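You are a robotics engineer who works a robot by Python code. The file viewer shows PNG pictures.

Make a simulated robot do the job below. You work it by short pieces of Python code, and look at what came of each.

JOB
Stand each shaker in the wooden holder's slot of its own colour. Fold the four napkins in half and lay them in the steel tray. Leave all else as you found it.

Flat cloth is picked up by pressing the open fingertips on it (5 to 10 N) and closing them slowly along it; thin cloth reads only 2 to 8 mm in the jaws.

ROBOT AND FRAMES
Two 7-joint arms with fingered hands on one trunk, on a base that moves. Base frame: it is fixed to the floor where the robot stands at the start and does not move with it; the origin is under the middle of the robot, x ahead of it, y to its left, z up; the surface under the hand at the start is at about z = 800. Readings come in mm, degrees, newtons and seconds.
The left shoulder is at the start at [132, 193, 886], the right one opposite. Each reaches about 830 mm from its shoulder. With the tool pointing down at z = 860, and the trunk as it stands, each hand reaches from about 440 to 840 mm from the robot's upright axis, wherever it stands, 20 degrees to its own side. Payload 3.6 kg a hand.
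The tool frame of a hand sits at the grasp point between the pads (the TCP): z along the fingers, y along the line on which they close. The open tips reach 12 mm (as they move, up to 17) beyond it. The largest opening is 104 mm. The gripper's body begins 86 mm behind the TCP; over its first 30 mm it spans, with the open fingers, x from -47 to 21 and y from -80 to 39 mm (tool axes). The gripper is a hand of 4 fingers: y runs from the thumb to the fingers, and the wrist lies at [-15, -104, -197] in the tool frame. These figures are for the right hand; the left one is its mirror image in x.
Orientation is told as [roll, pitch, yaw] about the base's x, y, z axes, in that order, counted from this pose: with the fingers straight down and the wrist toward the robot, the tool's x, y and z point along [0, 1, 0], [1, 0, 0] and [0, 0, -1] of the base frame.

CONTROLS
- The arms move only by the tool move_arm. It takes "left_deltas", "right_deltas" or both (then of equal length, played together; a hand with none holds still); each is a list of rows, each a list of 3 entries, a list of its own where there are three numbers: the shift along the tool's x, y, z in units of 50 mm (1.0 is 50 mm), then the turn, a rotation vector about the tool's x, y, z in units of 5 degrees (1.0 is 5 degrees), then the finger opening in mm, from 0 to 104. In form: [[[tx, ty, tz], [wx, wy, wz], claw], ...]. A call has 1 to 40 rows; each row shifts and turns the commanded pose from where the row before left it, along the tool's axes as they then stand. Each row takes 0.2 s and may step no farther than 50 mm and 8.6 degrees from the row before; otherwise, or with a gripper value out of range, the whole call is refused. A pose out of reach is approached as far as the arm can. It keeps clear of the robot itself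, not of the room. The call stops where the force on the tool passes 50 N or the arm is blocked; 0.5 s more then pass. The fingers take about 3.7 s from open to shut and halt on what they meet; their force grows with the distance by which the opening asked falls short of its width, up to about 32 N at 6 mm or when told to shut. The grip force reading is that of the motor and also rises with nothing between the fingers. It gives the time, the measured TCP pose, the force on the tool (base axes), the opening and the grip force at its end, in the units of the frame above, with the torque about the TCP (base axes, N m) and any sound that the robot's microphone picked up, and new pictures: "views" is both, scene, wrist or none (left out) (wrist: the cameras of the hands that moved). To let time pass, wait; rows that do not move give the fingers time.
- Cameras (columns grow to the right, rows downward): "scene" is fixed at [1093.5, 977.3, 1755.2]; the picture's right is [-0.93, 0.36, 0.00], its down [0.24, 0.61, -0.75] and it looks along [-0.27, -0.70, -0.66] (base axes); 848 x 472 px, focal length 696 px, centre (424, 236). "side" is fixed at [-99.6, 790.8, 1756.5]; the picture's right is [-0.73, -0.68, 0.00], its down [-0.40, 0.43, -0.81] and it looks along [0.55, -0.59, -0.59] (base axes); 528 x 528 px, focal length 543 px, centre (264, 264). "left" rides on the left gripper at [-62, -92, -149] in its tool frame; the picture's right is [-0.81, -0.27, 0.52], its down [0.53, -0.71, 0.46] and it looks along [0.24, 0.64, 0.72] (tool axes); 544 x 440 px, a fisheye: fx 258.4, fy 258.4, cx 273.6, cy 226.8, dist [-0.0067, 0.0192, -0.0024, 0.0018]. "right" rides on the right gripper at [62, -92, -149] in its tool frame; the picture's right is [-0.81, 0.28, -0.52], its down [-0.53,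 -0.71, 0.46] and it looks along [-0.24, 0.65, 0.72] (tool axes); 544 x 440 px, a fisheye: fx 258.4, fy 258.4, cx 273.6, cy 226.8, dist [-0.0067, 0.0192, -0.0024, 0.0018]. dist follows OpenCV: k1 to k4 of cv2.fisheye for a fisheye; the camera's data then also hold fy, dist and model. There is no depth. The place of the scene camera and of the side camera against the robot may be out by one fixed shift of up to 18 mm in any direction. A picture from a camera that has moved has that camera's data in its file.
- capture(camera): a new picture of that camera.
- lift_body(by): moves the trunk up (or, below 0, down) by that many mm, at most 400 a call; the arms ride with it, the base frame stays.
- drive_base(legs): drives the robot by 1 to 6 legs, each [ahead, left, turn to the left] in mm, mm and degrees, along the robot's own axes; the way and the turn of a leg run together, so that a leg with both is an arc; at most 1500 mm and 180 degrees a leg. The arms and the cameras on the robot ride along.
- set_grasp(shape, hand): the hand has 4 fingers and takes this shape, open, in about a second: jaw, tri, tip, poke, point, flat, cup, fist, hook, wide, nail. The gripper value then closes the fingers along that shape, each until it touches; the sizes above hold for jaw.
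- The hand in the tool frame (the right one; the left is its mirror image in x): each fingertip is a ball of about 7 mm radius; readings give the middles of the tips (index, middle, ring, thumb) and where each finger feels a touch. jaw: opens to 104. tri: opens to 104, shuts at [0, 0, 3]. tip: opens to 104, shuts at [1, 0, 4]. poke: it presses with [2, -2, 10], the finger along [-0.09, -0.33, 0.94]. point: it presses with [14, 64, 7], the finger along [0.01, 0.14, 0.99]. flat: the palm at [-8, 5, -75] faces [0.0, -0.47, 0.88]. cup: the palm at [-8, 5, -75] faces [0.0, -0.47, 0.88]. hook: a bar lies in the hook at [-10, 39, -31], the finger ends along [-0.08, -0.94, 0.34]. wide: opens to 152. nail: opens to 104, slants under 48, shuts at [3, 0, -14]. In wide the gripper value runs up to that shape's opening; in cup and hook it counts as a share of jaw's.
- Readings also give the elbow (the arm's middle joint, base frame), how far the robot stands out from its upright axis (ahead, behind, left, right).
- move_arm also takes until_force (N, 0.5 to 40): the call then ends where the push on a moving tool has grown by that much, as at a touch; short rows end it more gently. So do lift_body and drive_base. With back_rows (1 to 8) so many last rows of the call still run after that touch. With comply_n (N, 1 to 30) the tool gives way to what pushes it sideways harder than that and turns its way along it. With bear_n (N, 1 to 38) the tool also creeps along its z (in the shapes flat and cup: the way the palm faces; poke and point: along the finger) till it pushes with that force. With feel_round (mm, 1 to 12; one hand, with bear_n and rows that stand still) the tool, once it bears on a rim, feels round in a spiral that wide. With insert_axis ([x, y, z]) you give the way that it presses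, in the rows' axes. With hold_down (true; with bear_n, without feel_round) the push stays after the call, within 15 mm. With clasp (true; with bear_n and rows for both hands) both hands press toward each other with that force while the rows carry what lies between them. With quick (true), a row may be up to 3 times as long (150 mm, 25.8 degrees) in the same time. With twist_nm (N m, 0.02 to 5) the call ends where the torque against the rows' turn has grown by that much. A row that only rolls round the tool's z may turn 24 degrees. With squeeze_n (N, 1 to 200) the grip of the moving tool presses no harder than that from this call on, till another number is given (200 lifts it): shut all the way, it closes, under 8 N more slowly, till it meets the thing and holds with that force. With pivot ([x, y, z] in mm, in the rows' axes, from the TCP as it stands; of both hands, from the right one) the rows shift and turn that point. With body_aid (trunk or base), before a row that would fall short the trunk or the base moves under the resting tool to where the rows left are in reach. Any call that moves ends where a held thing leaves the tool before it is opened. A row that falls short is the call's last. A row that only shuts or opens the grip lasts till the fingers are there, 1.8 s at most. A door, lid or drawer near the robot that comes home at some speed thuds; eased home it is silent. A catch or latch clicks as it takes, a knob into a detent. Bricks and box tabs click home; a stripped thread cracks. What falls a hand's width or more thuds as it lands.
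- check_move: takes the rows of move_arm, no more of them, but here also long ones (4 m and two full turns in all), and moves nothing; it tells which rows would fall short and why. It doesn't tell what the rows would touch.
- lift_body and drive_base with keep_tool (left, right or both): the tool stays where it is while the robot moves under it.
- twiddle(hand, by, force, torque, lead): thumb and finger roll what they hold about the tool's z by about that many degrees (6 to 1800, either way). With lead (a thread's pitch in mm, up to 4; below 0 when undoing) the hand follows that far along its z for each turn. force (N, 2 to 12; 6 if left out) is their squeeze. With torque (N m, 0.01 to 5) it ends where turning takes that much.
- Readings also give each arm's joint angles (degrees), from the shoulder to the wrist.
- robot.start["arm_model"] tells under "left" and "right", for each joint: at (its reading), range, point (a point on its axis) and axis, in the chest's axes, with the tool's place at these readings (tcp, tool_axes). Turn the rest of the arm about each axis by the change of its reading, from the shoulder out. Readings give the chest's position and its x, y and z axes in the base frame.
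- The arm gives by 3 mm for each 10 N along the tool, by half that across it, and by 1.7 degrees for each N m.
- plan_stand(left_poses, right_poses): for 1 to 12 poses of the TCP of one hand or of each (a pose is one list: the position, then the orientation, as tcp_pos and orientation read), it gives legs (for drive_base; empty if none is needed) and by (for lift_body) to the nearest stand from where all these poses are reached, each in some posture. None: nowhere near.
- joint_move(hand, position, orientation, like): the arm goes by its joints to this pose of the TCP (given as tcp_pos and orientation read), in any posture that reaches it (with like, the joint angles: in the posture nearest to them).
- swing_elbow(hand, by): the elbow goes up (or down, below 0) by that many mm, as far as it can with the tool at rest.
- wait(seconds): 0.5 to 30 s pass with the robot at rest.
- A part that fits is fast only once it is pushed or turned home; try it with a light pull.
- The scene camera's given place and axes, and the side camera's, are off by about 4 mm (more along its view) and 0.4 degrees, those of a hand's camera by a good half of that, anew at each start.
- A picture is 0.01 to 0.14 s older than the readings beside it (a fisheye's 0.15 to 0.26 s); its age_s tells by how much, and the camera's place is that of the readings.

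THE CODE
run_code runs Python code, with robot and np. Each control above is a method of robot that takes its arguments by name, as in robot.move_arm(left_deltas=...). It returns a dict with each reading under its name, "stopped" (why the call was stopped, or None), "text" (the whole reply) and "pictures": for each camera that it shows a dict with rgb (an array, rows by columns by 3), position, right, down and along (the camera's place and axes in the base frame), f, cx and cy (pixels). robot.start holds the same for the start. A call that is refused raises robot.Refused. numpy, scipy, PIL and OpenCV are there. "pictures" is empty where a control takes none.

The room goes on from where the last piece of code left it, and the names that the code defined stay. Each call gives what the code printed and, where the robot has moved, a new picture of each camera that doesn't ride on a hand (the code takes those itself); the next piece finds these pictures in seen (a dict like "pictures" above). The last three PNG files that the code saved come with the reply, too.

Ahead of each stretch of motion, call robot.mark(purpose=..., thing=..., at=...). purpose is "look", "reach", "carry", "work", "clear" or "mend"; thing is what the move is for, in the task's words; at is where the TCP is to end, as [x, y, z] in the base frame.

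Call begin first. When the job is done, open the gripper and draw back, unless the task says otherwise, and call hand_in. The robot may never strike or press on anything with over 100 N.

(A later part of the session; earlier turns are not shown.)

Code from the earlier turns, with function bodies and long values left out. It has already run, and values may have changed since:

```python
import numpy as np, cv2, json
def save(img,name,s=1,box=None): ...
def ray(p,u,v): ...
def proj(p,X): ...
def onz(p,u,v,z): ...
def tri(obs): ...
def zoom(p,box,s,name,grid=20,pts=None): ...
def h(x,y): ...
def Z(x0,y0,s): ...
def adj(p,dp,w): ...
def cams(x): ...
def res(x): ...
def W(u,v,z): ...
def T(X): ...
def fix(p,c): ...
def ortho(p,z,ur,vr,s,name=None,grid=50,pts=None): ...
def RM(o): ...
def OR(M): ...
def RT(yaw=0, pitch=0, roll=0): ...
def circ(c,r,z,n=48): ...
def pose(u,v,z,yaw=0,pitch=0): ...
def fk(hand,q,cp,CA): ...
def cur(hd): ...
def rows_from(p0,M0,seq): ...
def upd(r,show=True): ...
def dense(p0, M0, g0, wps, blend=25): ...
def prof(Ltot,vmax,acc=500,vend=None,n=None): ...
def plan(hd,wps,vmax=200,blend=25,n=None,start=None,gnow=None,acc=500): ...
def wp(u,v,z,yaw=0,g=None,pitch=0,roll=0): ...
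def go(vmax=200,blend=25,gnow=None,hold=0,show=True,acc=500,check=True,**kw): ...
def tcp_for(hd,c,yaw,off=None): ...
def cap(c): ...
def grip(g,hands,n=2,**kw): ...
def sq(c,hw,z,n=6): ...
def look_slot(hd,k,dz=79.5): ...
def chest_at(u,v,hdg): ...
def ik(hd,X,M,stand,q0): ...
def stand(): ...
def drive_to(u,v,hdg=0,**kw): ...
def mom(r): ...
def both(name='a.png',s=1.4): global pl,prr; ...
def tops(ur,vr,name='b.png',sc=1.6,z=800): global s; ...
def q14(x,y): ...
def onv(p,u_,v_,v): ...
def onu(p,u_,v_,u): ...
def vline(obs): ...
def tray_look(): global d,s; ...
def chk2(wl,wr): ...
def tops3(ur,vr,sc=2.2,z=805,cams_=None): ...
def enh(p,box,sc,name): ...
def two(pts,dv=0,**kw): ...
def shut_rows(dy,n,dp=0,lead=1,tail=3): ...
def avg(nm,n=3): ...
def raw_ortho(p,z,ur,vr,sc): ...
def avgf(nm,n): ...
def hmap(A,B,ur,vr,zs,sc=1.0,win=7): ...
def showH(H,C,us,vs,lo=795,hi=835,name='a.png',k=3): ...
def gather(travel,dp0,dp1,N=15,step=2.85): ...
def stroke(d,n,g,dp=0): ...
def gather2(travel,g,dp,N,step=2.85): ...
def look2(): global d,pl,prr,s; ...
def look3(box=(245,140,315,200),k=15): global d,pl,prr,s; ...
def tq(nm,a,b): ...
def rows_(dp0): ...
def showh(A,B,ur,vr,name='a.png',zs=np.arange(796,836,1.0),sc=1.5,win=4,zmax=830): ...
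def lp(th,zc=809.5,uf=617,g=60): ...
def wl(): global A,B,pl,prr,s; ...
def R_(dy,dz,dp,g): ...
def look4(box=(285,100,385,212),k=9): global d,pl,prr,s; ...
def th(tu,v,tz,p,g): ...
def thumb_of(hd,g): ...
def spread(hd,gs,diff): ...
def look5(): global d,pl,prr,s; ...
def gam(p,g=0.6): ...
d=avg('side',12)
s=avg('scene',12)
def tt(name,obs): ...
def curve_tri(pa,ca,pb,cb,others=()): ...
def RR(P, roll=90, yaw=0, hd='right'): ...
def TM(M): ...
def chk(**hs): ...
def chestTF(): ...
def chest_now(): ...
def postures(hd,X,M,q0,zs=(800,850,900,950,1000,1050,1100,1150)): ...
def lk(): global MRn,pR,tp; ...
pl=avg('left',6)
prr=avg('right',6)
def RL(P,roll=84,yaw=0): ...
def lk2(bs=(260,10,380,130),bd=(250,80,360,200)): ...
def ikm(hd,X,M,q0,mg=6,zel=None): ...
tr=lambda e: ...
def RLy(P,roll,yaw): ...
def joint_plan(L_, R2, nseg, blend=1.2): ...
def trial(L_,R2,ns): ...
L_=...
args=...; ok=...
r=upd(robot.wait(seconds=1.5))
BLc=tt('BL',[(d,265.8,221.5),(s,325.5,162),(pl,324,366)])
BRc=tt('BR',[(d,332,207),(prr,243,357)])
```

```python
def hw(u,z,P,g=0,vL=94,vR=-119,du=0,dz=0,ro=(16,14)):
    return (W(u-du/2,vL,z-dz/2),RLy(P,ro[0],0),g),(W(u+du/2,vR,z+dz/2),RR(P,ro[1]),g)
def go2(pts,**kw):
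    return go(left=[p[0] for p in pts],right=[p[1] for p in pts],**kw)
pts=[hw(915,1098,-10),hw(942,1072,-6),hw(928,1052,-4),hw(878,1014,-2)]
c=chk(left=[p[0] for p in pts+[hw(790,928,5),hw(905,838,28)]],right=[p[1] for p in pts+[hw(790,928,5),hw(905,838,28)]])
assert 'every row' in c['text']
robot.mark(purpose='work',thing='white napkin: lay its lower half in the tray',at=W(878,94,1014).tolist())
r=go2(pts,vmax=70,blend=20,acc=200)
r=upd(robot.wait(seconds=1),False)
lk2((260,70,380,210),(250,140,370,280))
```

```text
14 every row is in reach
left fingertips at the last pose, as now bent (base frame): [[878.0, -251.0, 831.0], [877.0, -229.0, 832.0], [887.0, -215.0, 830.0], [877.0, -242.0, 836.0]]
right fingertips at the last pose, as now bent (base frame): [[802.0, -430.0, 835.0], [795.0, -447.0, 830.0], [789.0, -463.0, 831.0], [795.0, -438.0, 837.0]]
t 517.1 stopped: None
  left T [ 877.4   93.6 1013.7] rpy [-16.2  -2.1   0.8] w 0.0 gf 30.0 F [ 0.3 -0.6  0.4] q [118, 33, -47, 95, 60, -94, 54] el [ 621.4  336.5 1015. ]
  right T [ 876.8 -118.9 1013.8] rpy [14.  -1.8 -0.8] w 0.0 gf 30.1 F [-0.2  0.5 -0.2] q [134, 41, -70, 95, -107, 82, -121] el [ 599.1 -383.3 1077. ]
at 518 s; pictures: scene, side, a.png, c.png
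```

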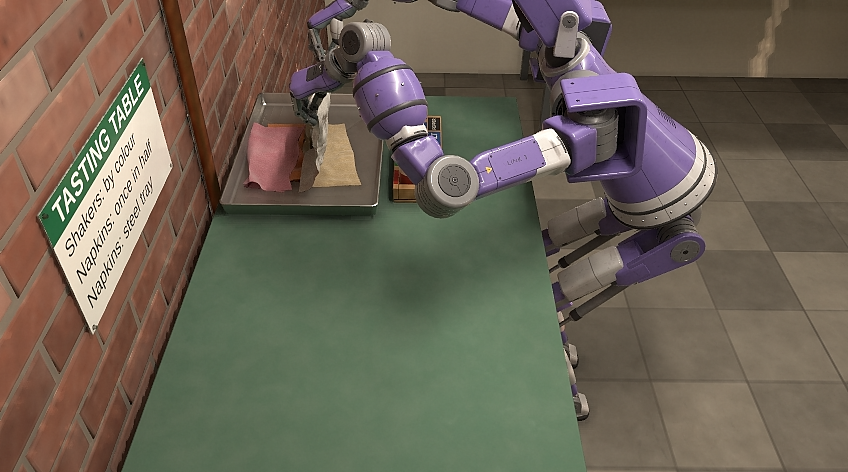

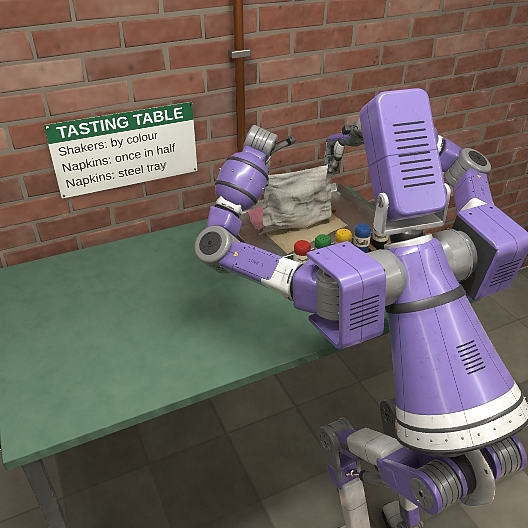

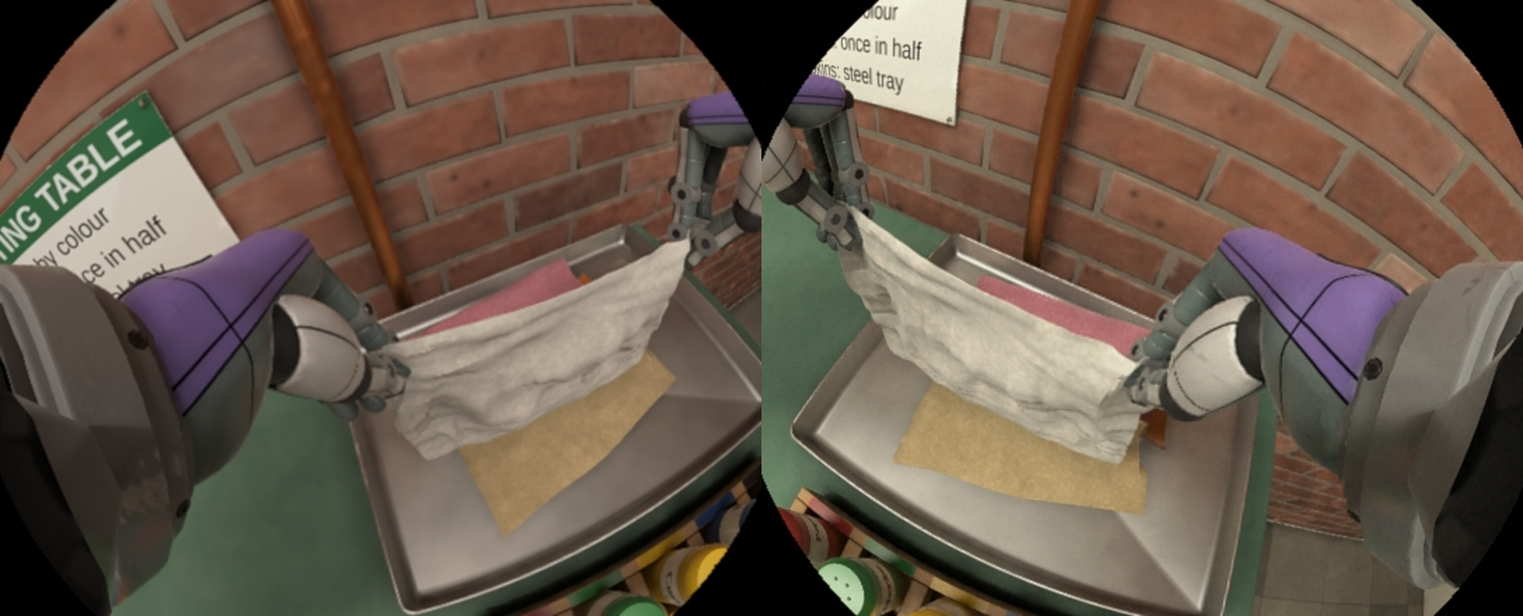

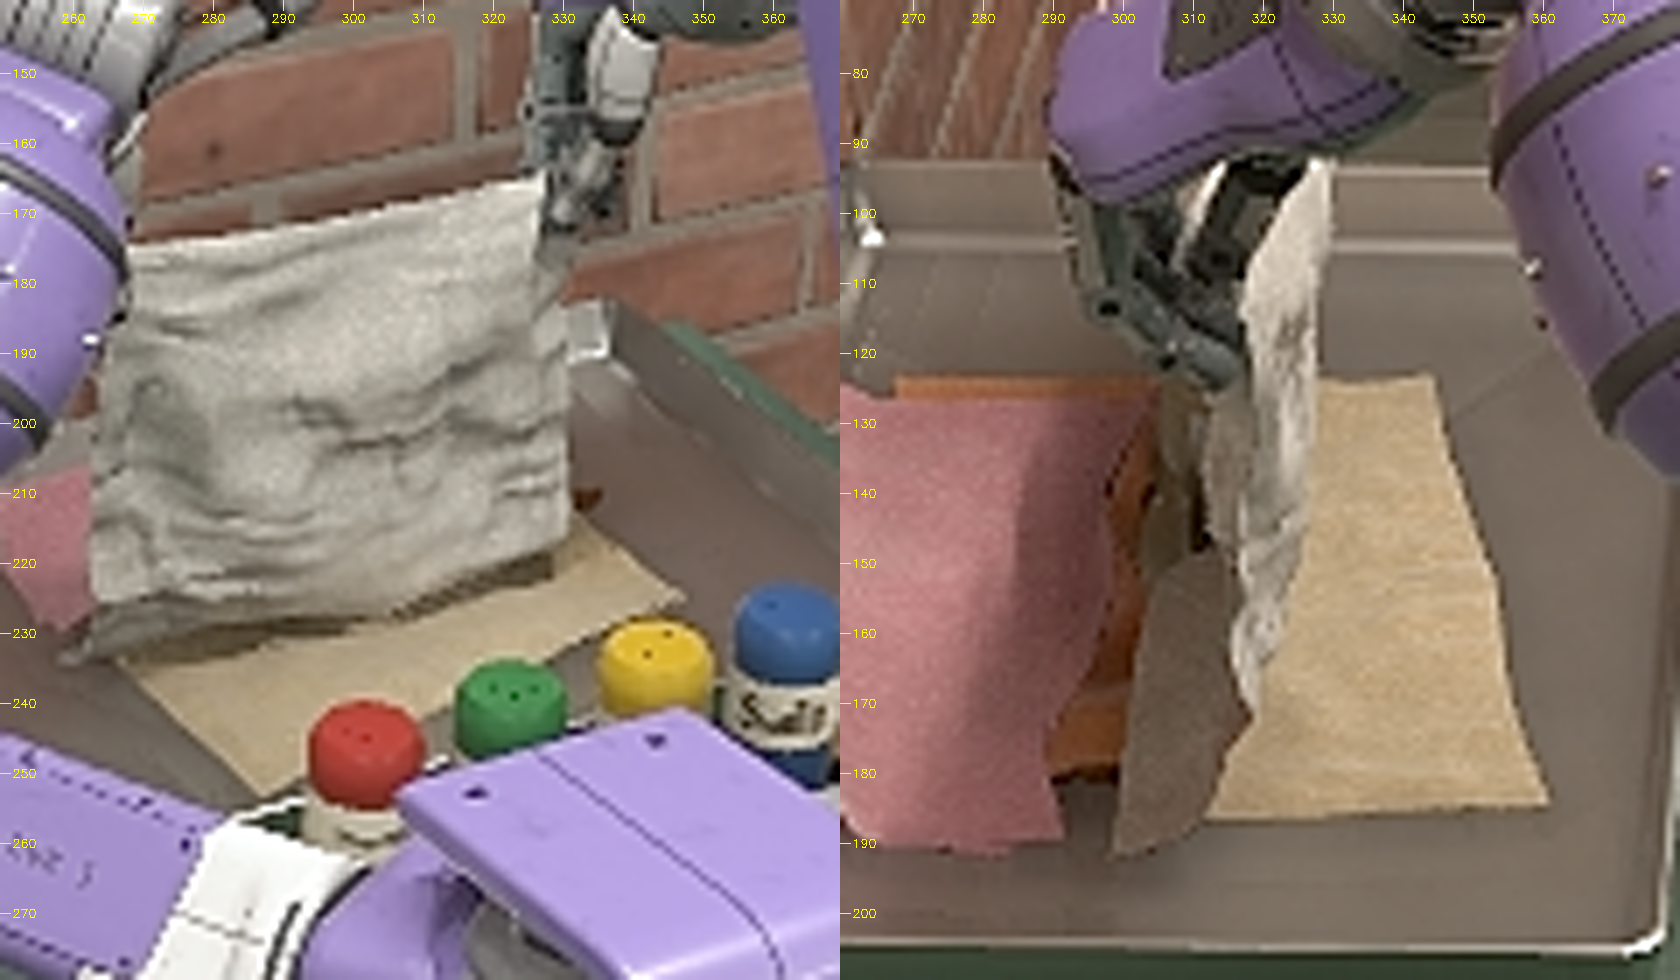

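```python
s=avg('scene',16); d=avg('side',12)
zoom(gam(s,.6),(288,108,340,200),11,'a.png',5)
zoom(gam(d,.6),(250,195,345,245),12,'b.png',5)
tt('BL',[(d,257.5,234),(s,298.5,192)])
for q in((303,155),(311,149),(302,165)): print(q,T(onz(s,*q,826)))
```

```text
BL [936.7  95.5 805.1] [[0.3, -0.5], [0.2, 0.9]]
(303, 155) [940.5 -18.9 826. ]
(311, 149) [925.2 -43.5 826. ]
(302, 165) [937.5  20.2 826. ]
at 518 s; pictures: a.png, b.png
```

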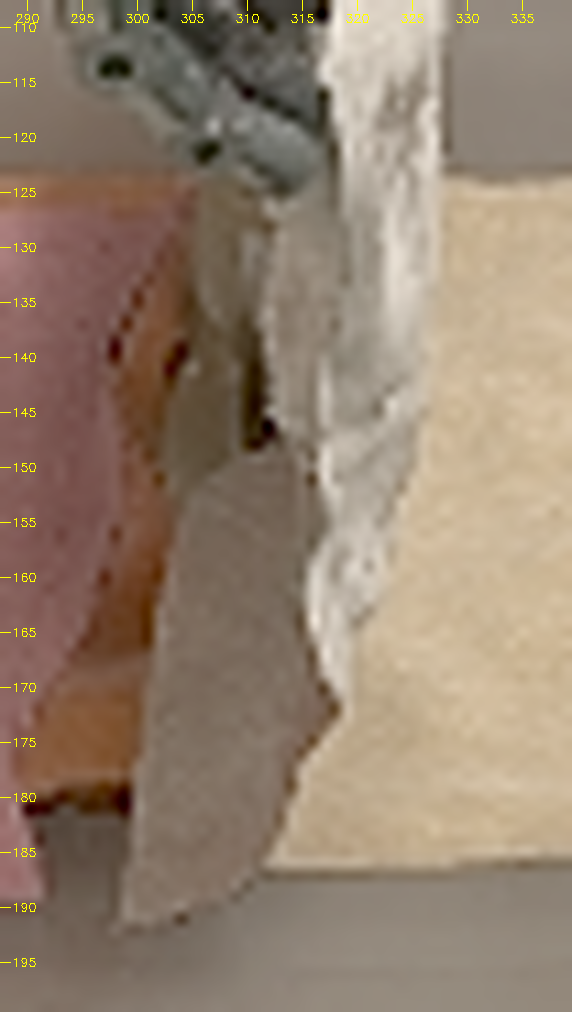

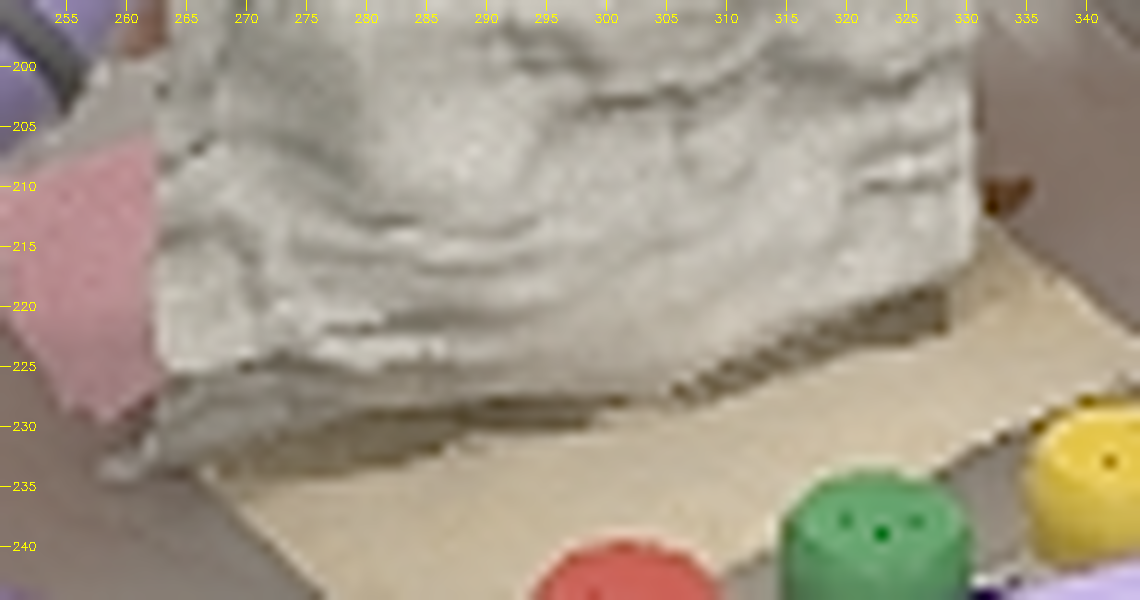

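```python
pts=[hw(840,973,1),hw(800,928,4)]
robot.mark(purpose='work',thing='white napkin: lay its lower half in the tray',at=W(800,94,928).tolist())
r=go2(pts,vmax=70,blend=20,acc=200)
r=upd(robot.wait(seconds=0.6),False)
lk2((270,90,400,210),(250,160,370,280))
s=avg('scene',12); zoom(gam(s,.65),(288,105,372,205),10,'b.png',5)
```

```text
t 521.0 stopped: None
  left T [799.4  93.6 927.7] rpy [-16.1   3.9  -1.2] w 0.0 gf 30.1 F [ 0.3 -0.6  0.4] q [105, 41, -45, 115, 63, -95, 63] el [587.2 374.7 962. ]
  right T [ 800.7 -118.3  928.3] rpy [14.1  3.8  0.6] w 0.0 gf 29.8 F [-0.1  0.3 -0.2] q [125, 50, -72, 115, -108, 81, -111] el [ 571.3 -422.  1039. ]
at 522 s; pictures: scene, side, a.png, c.png, b.png
```

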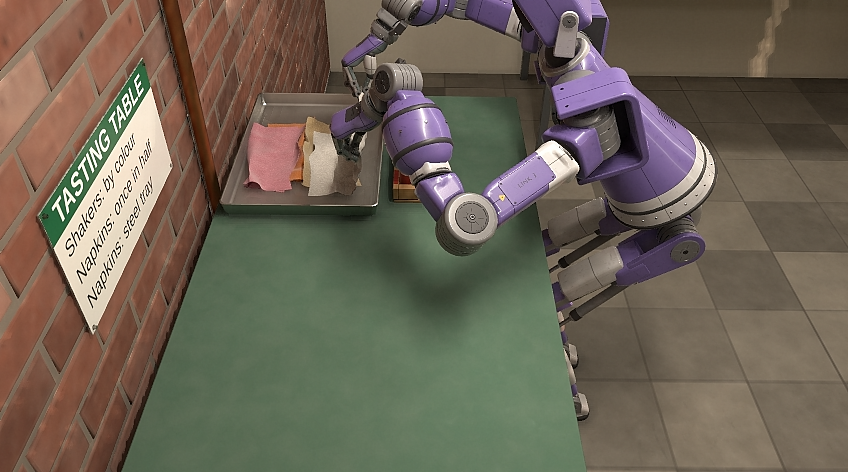

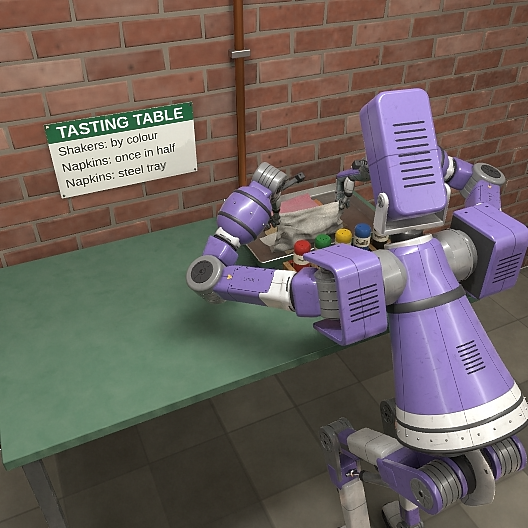

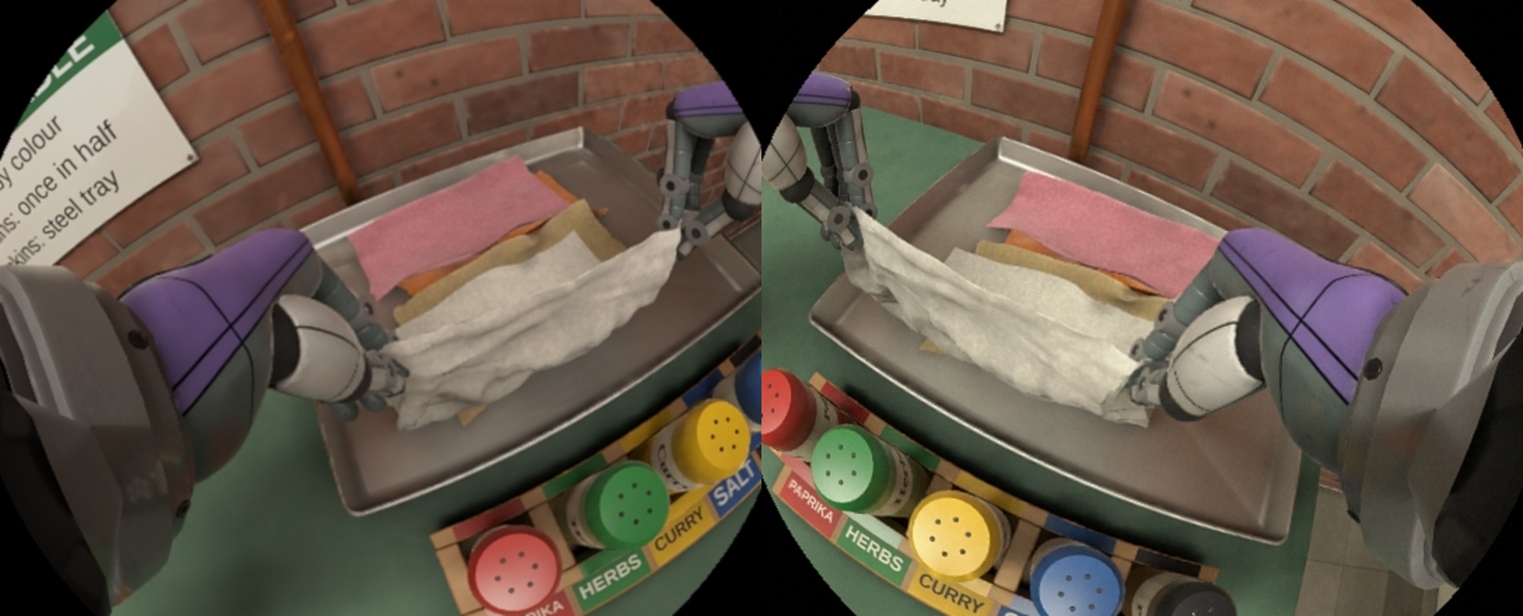

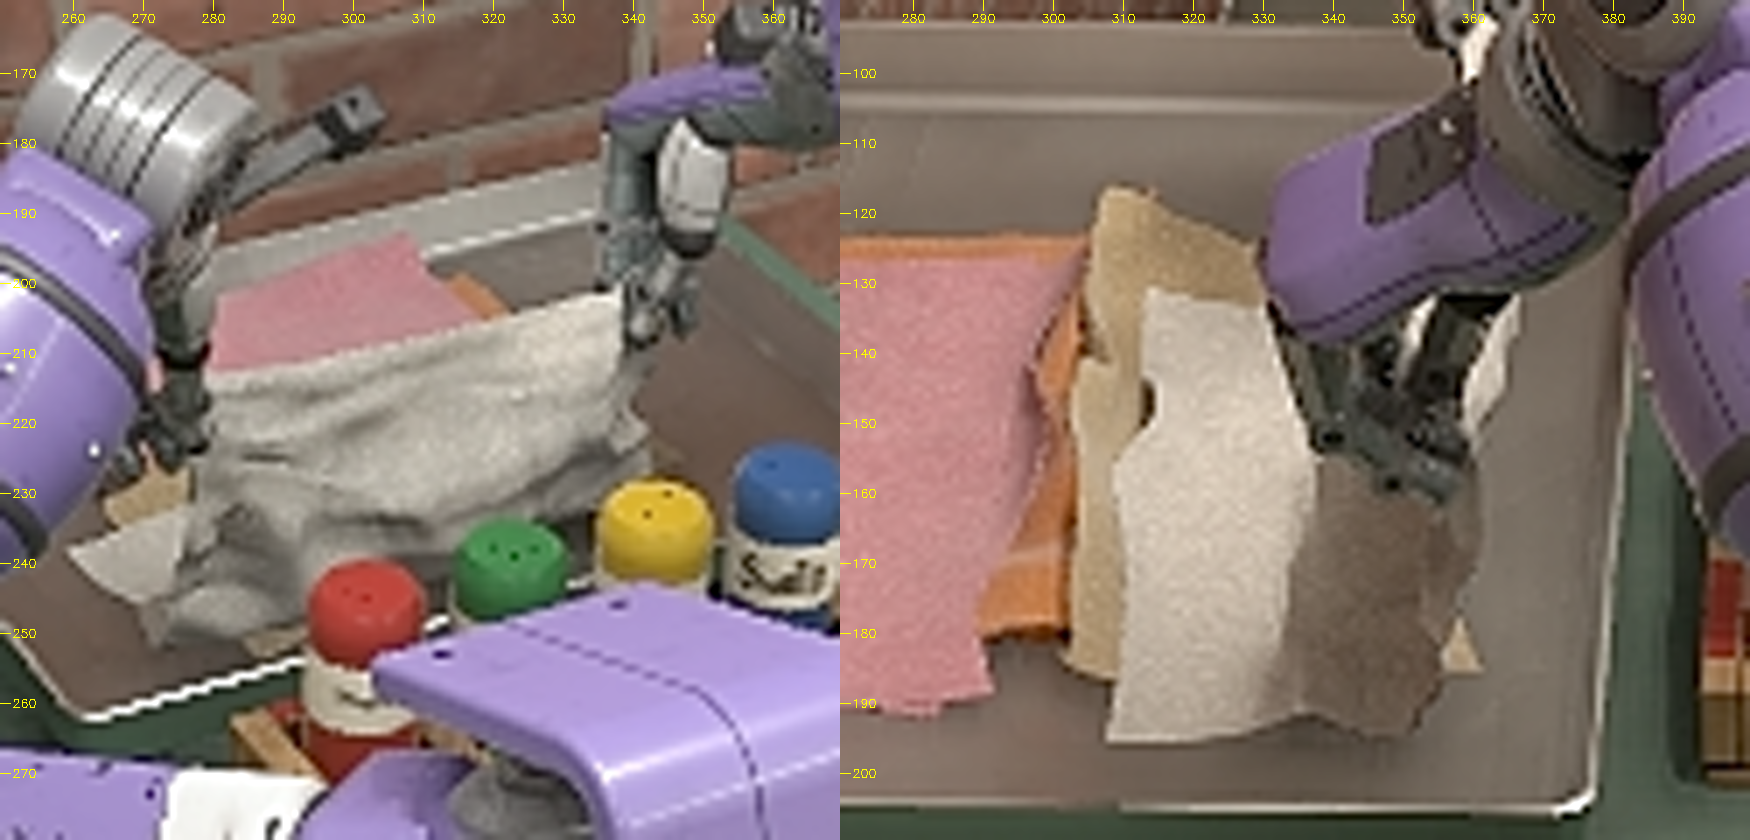

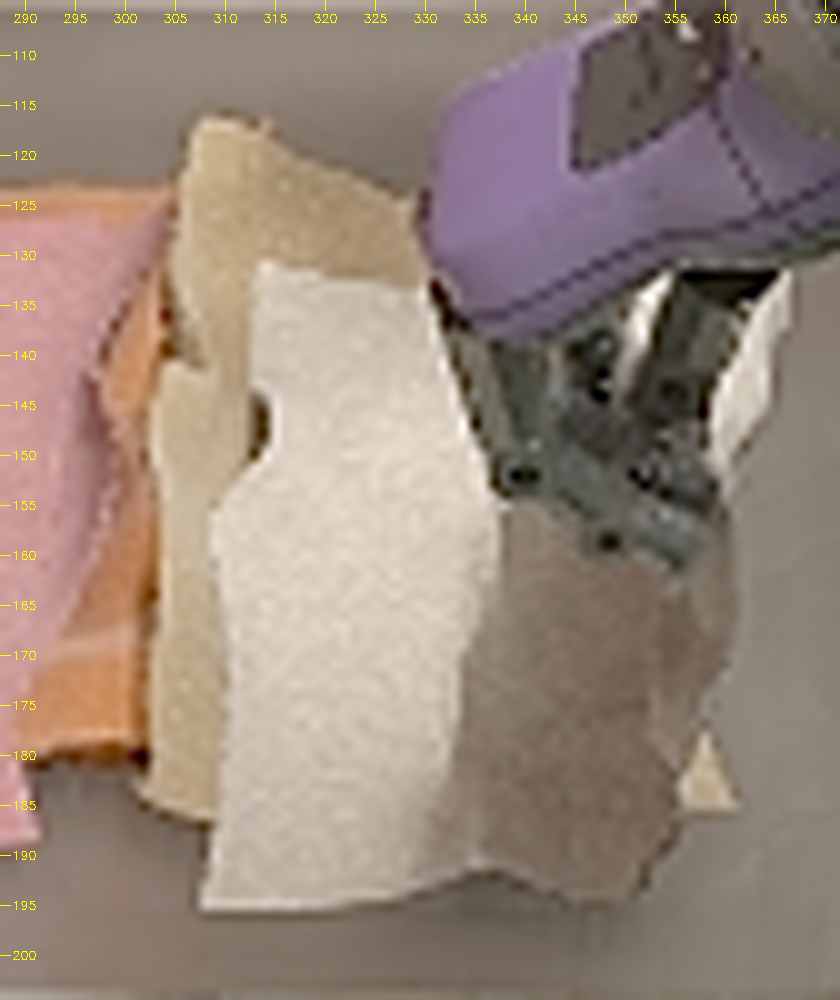

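```python
BLc=tt('BL',[(d,259,238),(s,307.5,195.3),(prr,139,177.5)])
BRc=tt('BR',[(s,313.5,130.5),(pl,410,164.5)])
for q in((310,175),(309,157),(313.5,147)): print(T(onz(s,*q,818)))
print('left side edge')
_=curve_tri(s,[(307.5,195.3),(320,195),(329,193.5),(335,191.5),(341,193),(347,194.7),(351,194),(354,188),(355.5,183)],d,[(259,238),(263,243),(269,246),(270,250),(273,252),(272,247),(275,240),(277,230),(277,224)],(pl,prr))
zoom(gam(prr,.9),(40,130,300,320),4.5,'a.png',20)
zoom(gam(pl,.9),(260,130,520,320),4.5,'b.png',20)
zoom(gam(d,.7),(252,190,352,260),11,'c.png',5)
```

```text
BL [917.1  98.7 799.8] [[0.5, 0.2], [0.2, 0.5], [0.2, -1.3]]
BR [ 933.2 -145.7  809.8] [[0.1, 0.3], [0.1, -0.4]]
[916.9  46.8 818. ]
[928.  -22.7 818. ]
[922.6 -63.6 818. ]
left side edge
(307.5, 195.3) -> [929.3  42.3 756.8] err 0.2 [274. 243.] [[307.0, 234.0], [175.0, 203.0]]
(320, 195) -> [889.1 104.4 806.9] err 0.2 [262. 241.] [[270.0, 257.0], [124.0, 184.0]]
(329, 193.5) -> [868.2 110.4 816.1] err 0.2 [263. 243.] [[268.0, 269.0], [111.0, 188.0]]
(335, 191.5) -> [853.7 117.2 827. ] err 0.2 [263. 243.] [[264.0, 278.0], [99.0, 189.0]]
(341, 193) -> [843.7  99.5 809.4] err 0.2 [269. 248.] [[284.0, 285.0], [107.0, 207.0]]
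(347, 194.7) -> [831.3  96.  802.1] err 0.1 [272. 251.] [[292.0, 294.0], [105.0, 218.0]]
(351, 194) -> [822.2  99.1 807.1] err 0.5 [273. 252.] [[291.0, 301.0], [98.0, 220.0]]
(354, 188) -> [812.7 115.1 835.3] err 0.2 [269. 247.] [[275.0, 307.0], [79.0, 208.0]]
(355.5, 183) -> [810.  104.9 841.2] err 0.1 [273. 245.] [[284.0, 304.0], [82.0, 210.0]]
at 522 s; pictures: a.png, b.png, c.png
```

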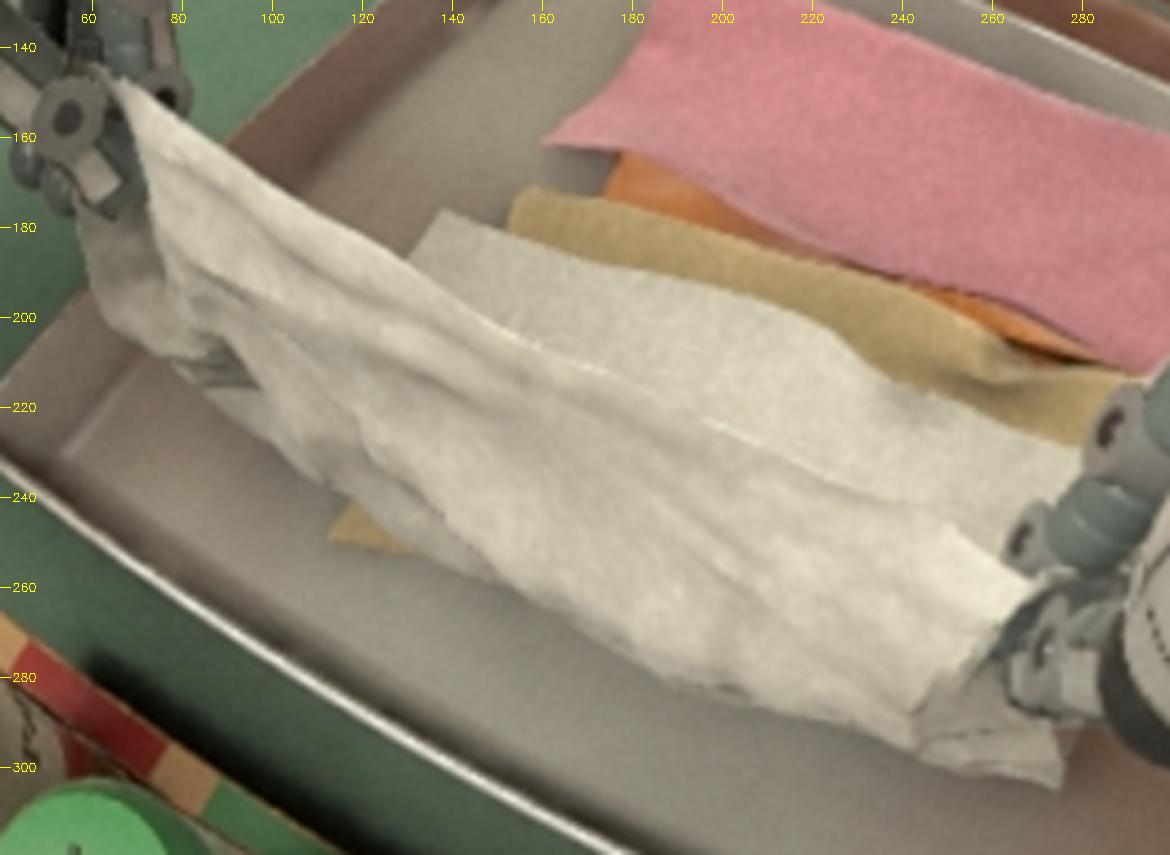

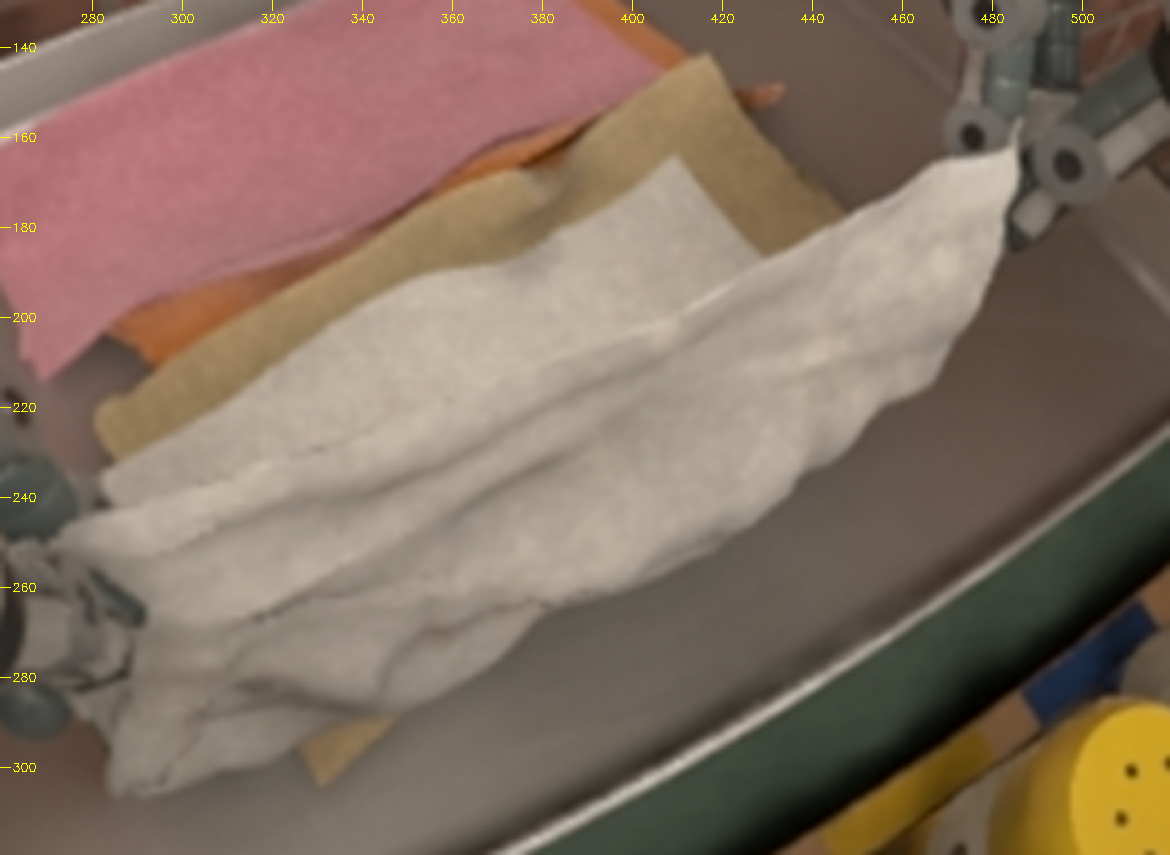

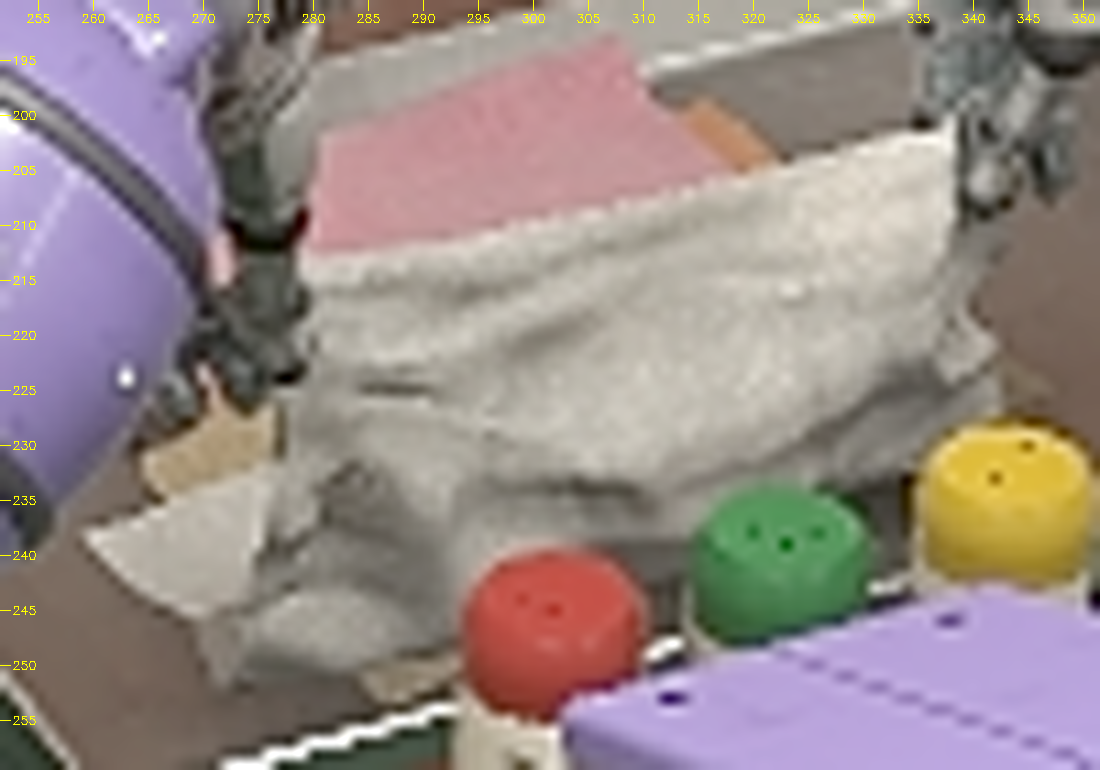

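```python
def hx(x,h,P,dv,g=0,f=1):
    return (W(917-x,94+dv,807+h),RLy(P,16,0),g),(W(917+14*f-x,-119+dv,807+7*f+h),RR(P,14),g)
pts=[hx(133,102,5,-2,f=.8),hx(128,98,7,-3),hx(105,102,12,-4),hx(70,84,17,-6),hx(44,54,21,-7),hx(28,28,24,-7)]
c=chk(left=[p[0] for p in pts],right=[p[1] for p in pts])
assert 'every row' in c['text']
robot.mark(purpose='work',thing='white napkin: fold it in half',at=W(889,87,835).tolist())
r=go2(pts,vmax=70,blend=12,acc=200)
r=upd(robot.wait(seconds=0.6),False)
lk2((270,100,380,210),(245,160,370,270))
s=avg('scene',12); zoom(gam(s,.65),(288,105,372,205),10,'b.png',5)
```

```text
7 every row is in reach
left fingertips at the last pose, as now bent (base frame): [[863.0, -252.0, 828.0], [861.0, -229.0, 829.0], [870.0, -215.0, 827.0], [862.0, -242.0, 832.0]]
right fingertips at the last pose, as now bent (base frame): [[798.0, -437.0, 839.0], [792.0, -453.0, 832.0], [786.0, -469.0, 835.0], [792.0, -445.0, 840.0]]
t 525.1 stopped: None
  left T [888.4  87.6 834.5] rpy [-17.3  23.3  -6.8] w 0.0 gf 30.2 F [-0.4 -1.  -0.2] q [107, 25, -51, 70, 67, -91, 37] el [631.7 293.3 956. ]
  right T [ 902.  -126.2  841.7] rpy [14.9 23.5  6. ] w 0.0 gf 29.5 F [-0.3  0.2 -0.3] q [121, 29, -75, 64, -96, 81, -145] el [ 634.5 -327.7 1014. ]
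at 526 s; pictures: scene, side, a.png, c.png, b.png
```

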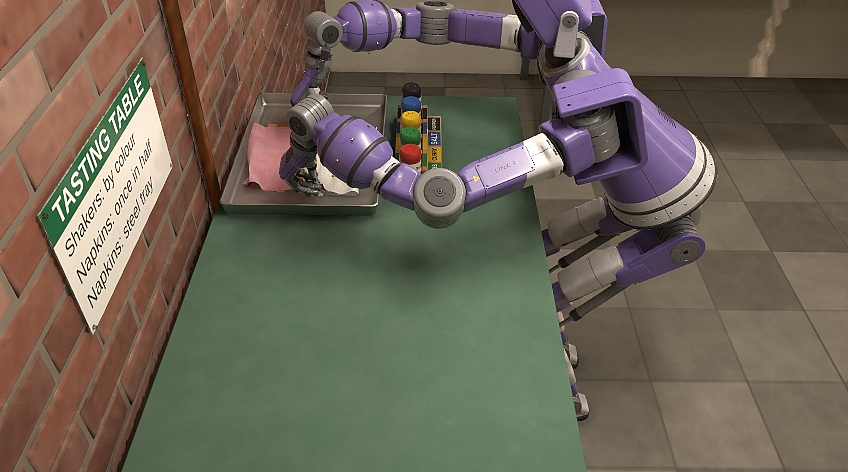

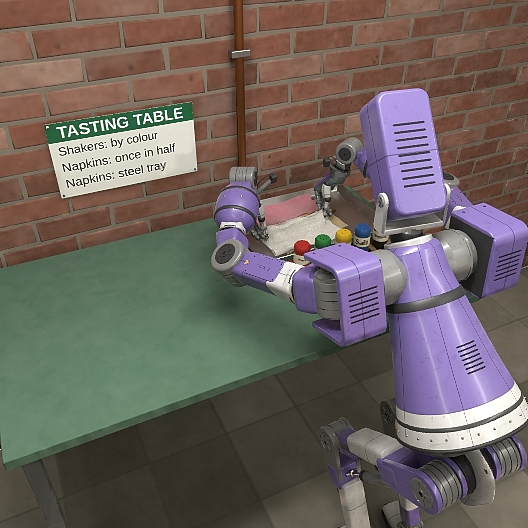

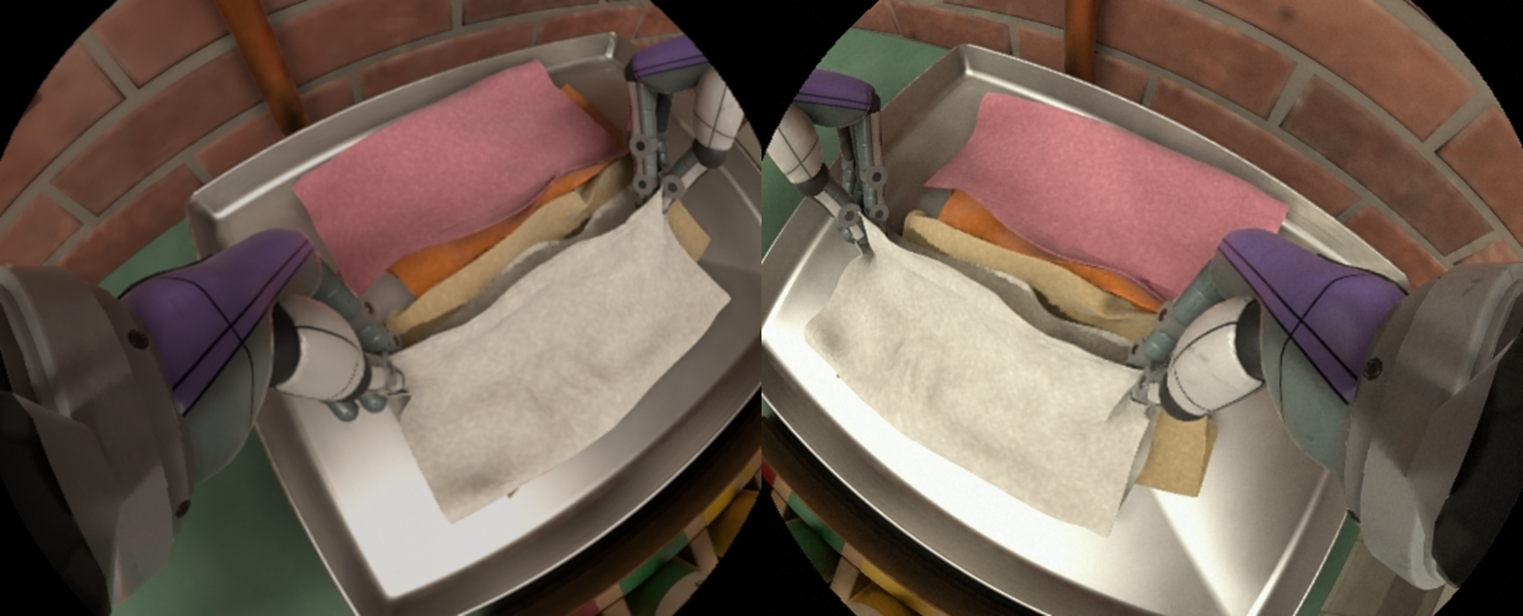

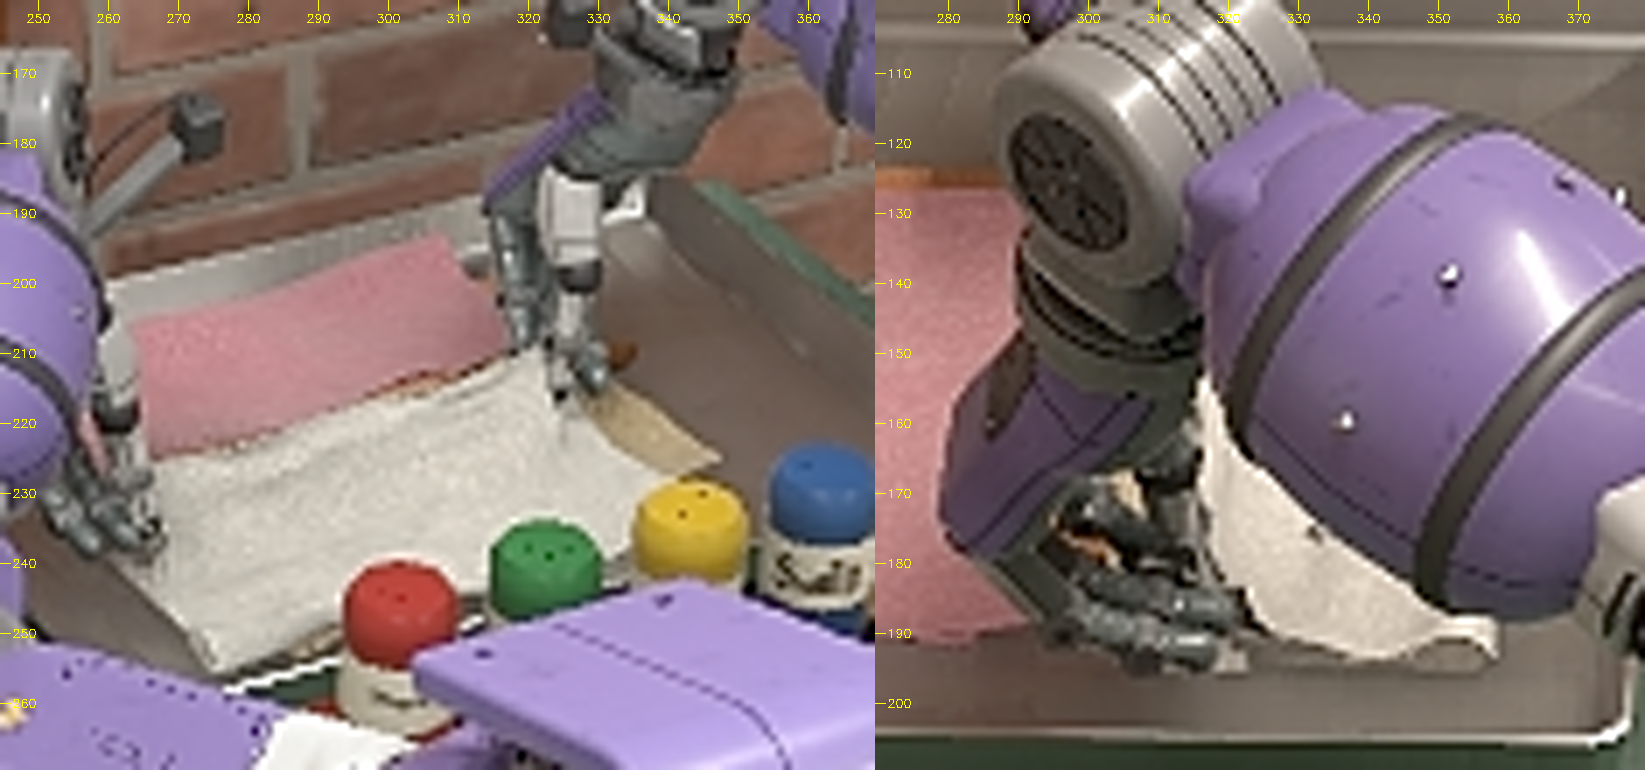

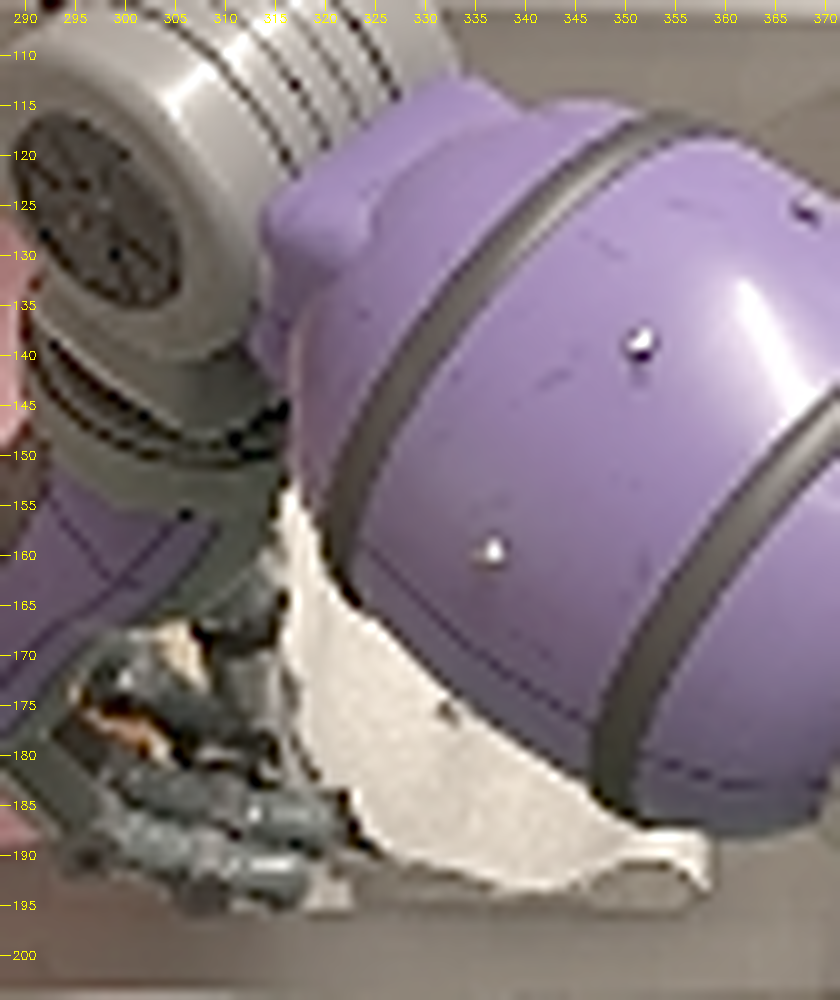

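```python
zoom(gam(prr,1.2),(40,110,330,390),3.6,'a.png',20)
zoom(gam(pl,1.2),(240,110,530,390),3.6,'b.png',20)
top_r=[(78,160),(100,178),(125,190),(150,202),(175,218),(200,240),(230,252),(262,262)]
print('top edge'); _=curve_tri(d,[(268,225),(280,224),(290,221),(300,216.5),(310,214),(318,211)],prr,top_r,(pl,))
for nm,p,q in(('foldL',pl,(324,374)),('foldR',pl,(522,212)),('foldR',prr,(248,382)),('foldL',prr,(32,243))): print(nm,T(onz(p,*q,812)))
```

```text
top edge
(268, 225) -> [903.4  71.3 844.9] err 9.3 [ 78. 160.] [[286.0, 246.0]]
(280, 224) -> [897.9  36.8 846.4] err 0.4 [ 96. 175.] [[334.0, 228.0]]
(290, 221) -> [900.8   0.3 846. ] err 0.2 [128. 191.] [[374.0, 200.0]]
(300, 216.5) -> [901.9 -35.5 852.5] err 0.4 [161. 209.] [[411.0, 175.0]]
(310, 214) -> [898.  -69.6 854.8] err 0.5 [197. 238.] [[444.0, 160.0]]
(318, 211) -> [ 902.1 -101.   855.6] err 0.3 [241. 255.] [[463.0, 142.0]]
foldL [803.3  92.9 812. ]
foldR [ 813.6 -165.   812. ]
foldR [ 815.8 -155.3  812. ]
foldL [806.3  90.2 812. ]
at 526 s; pictures: a.png, b.png
```

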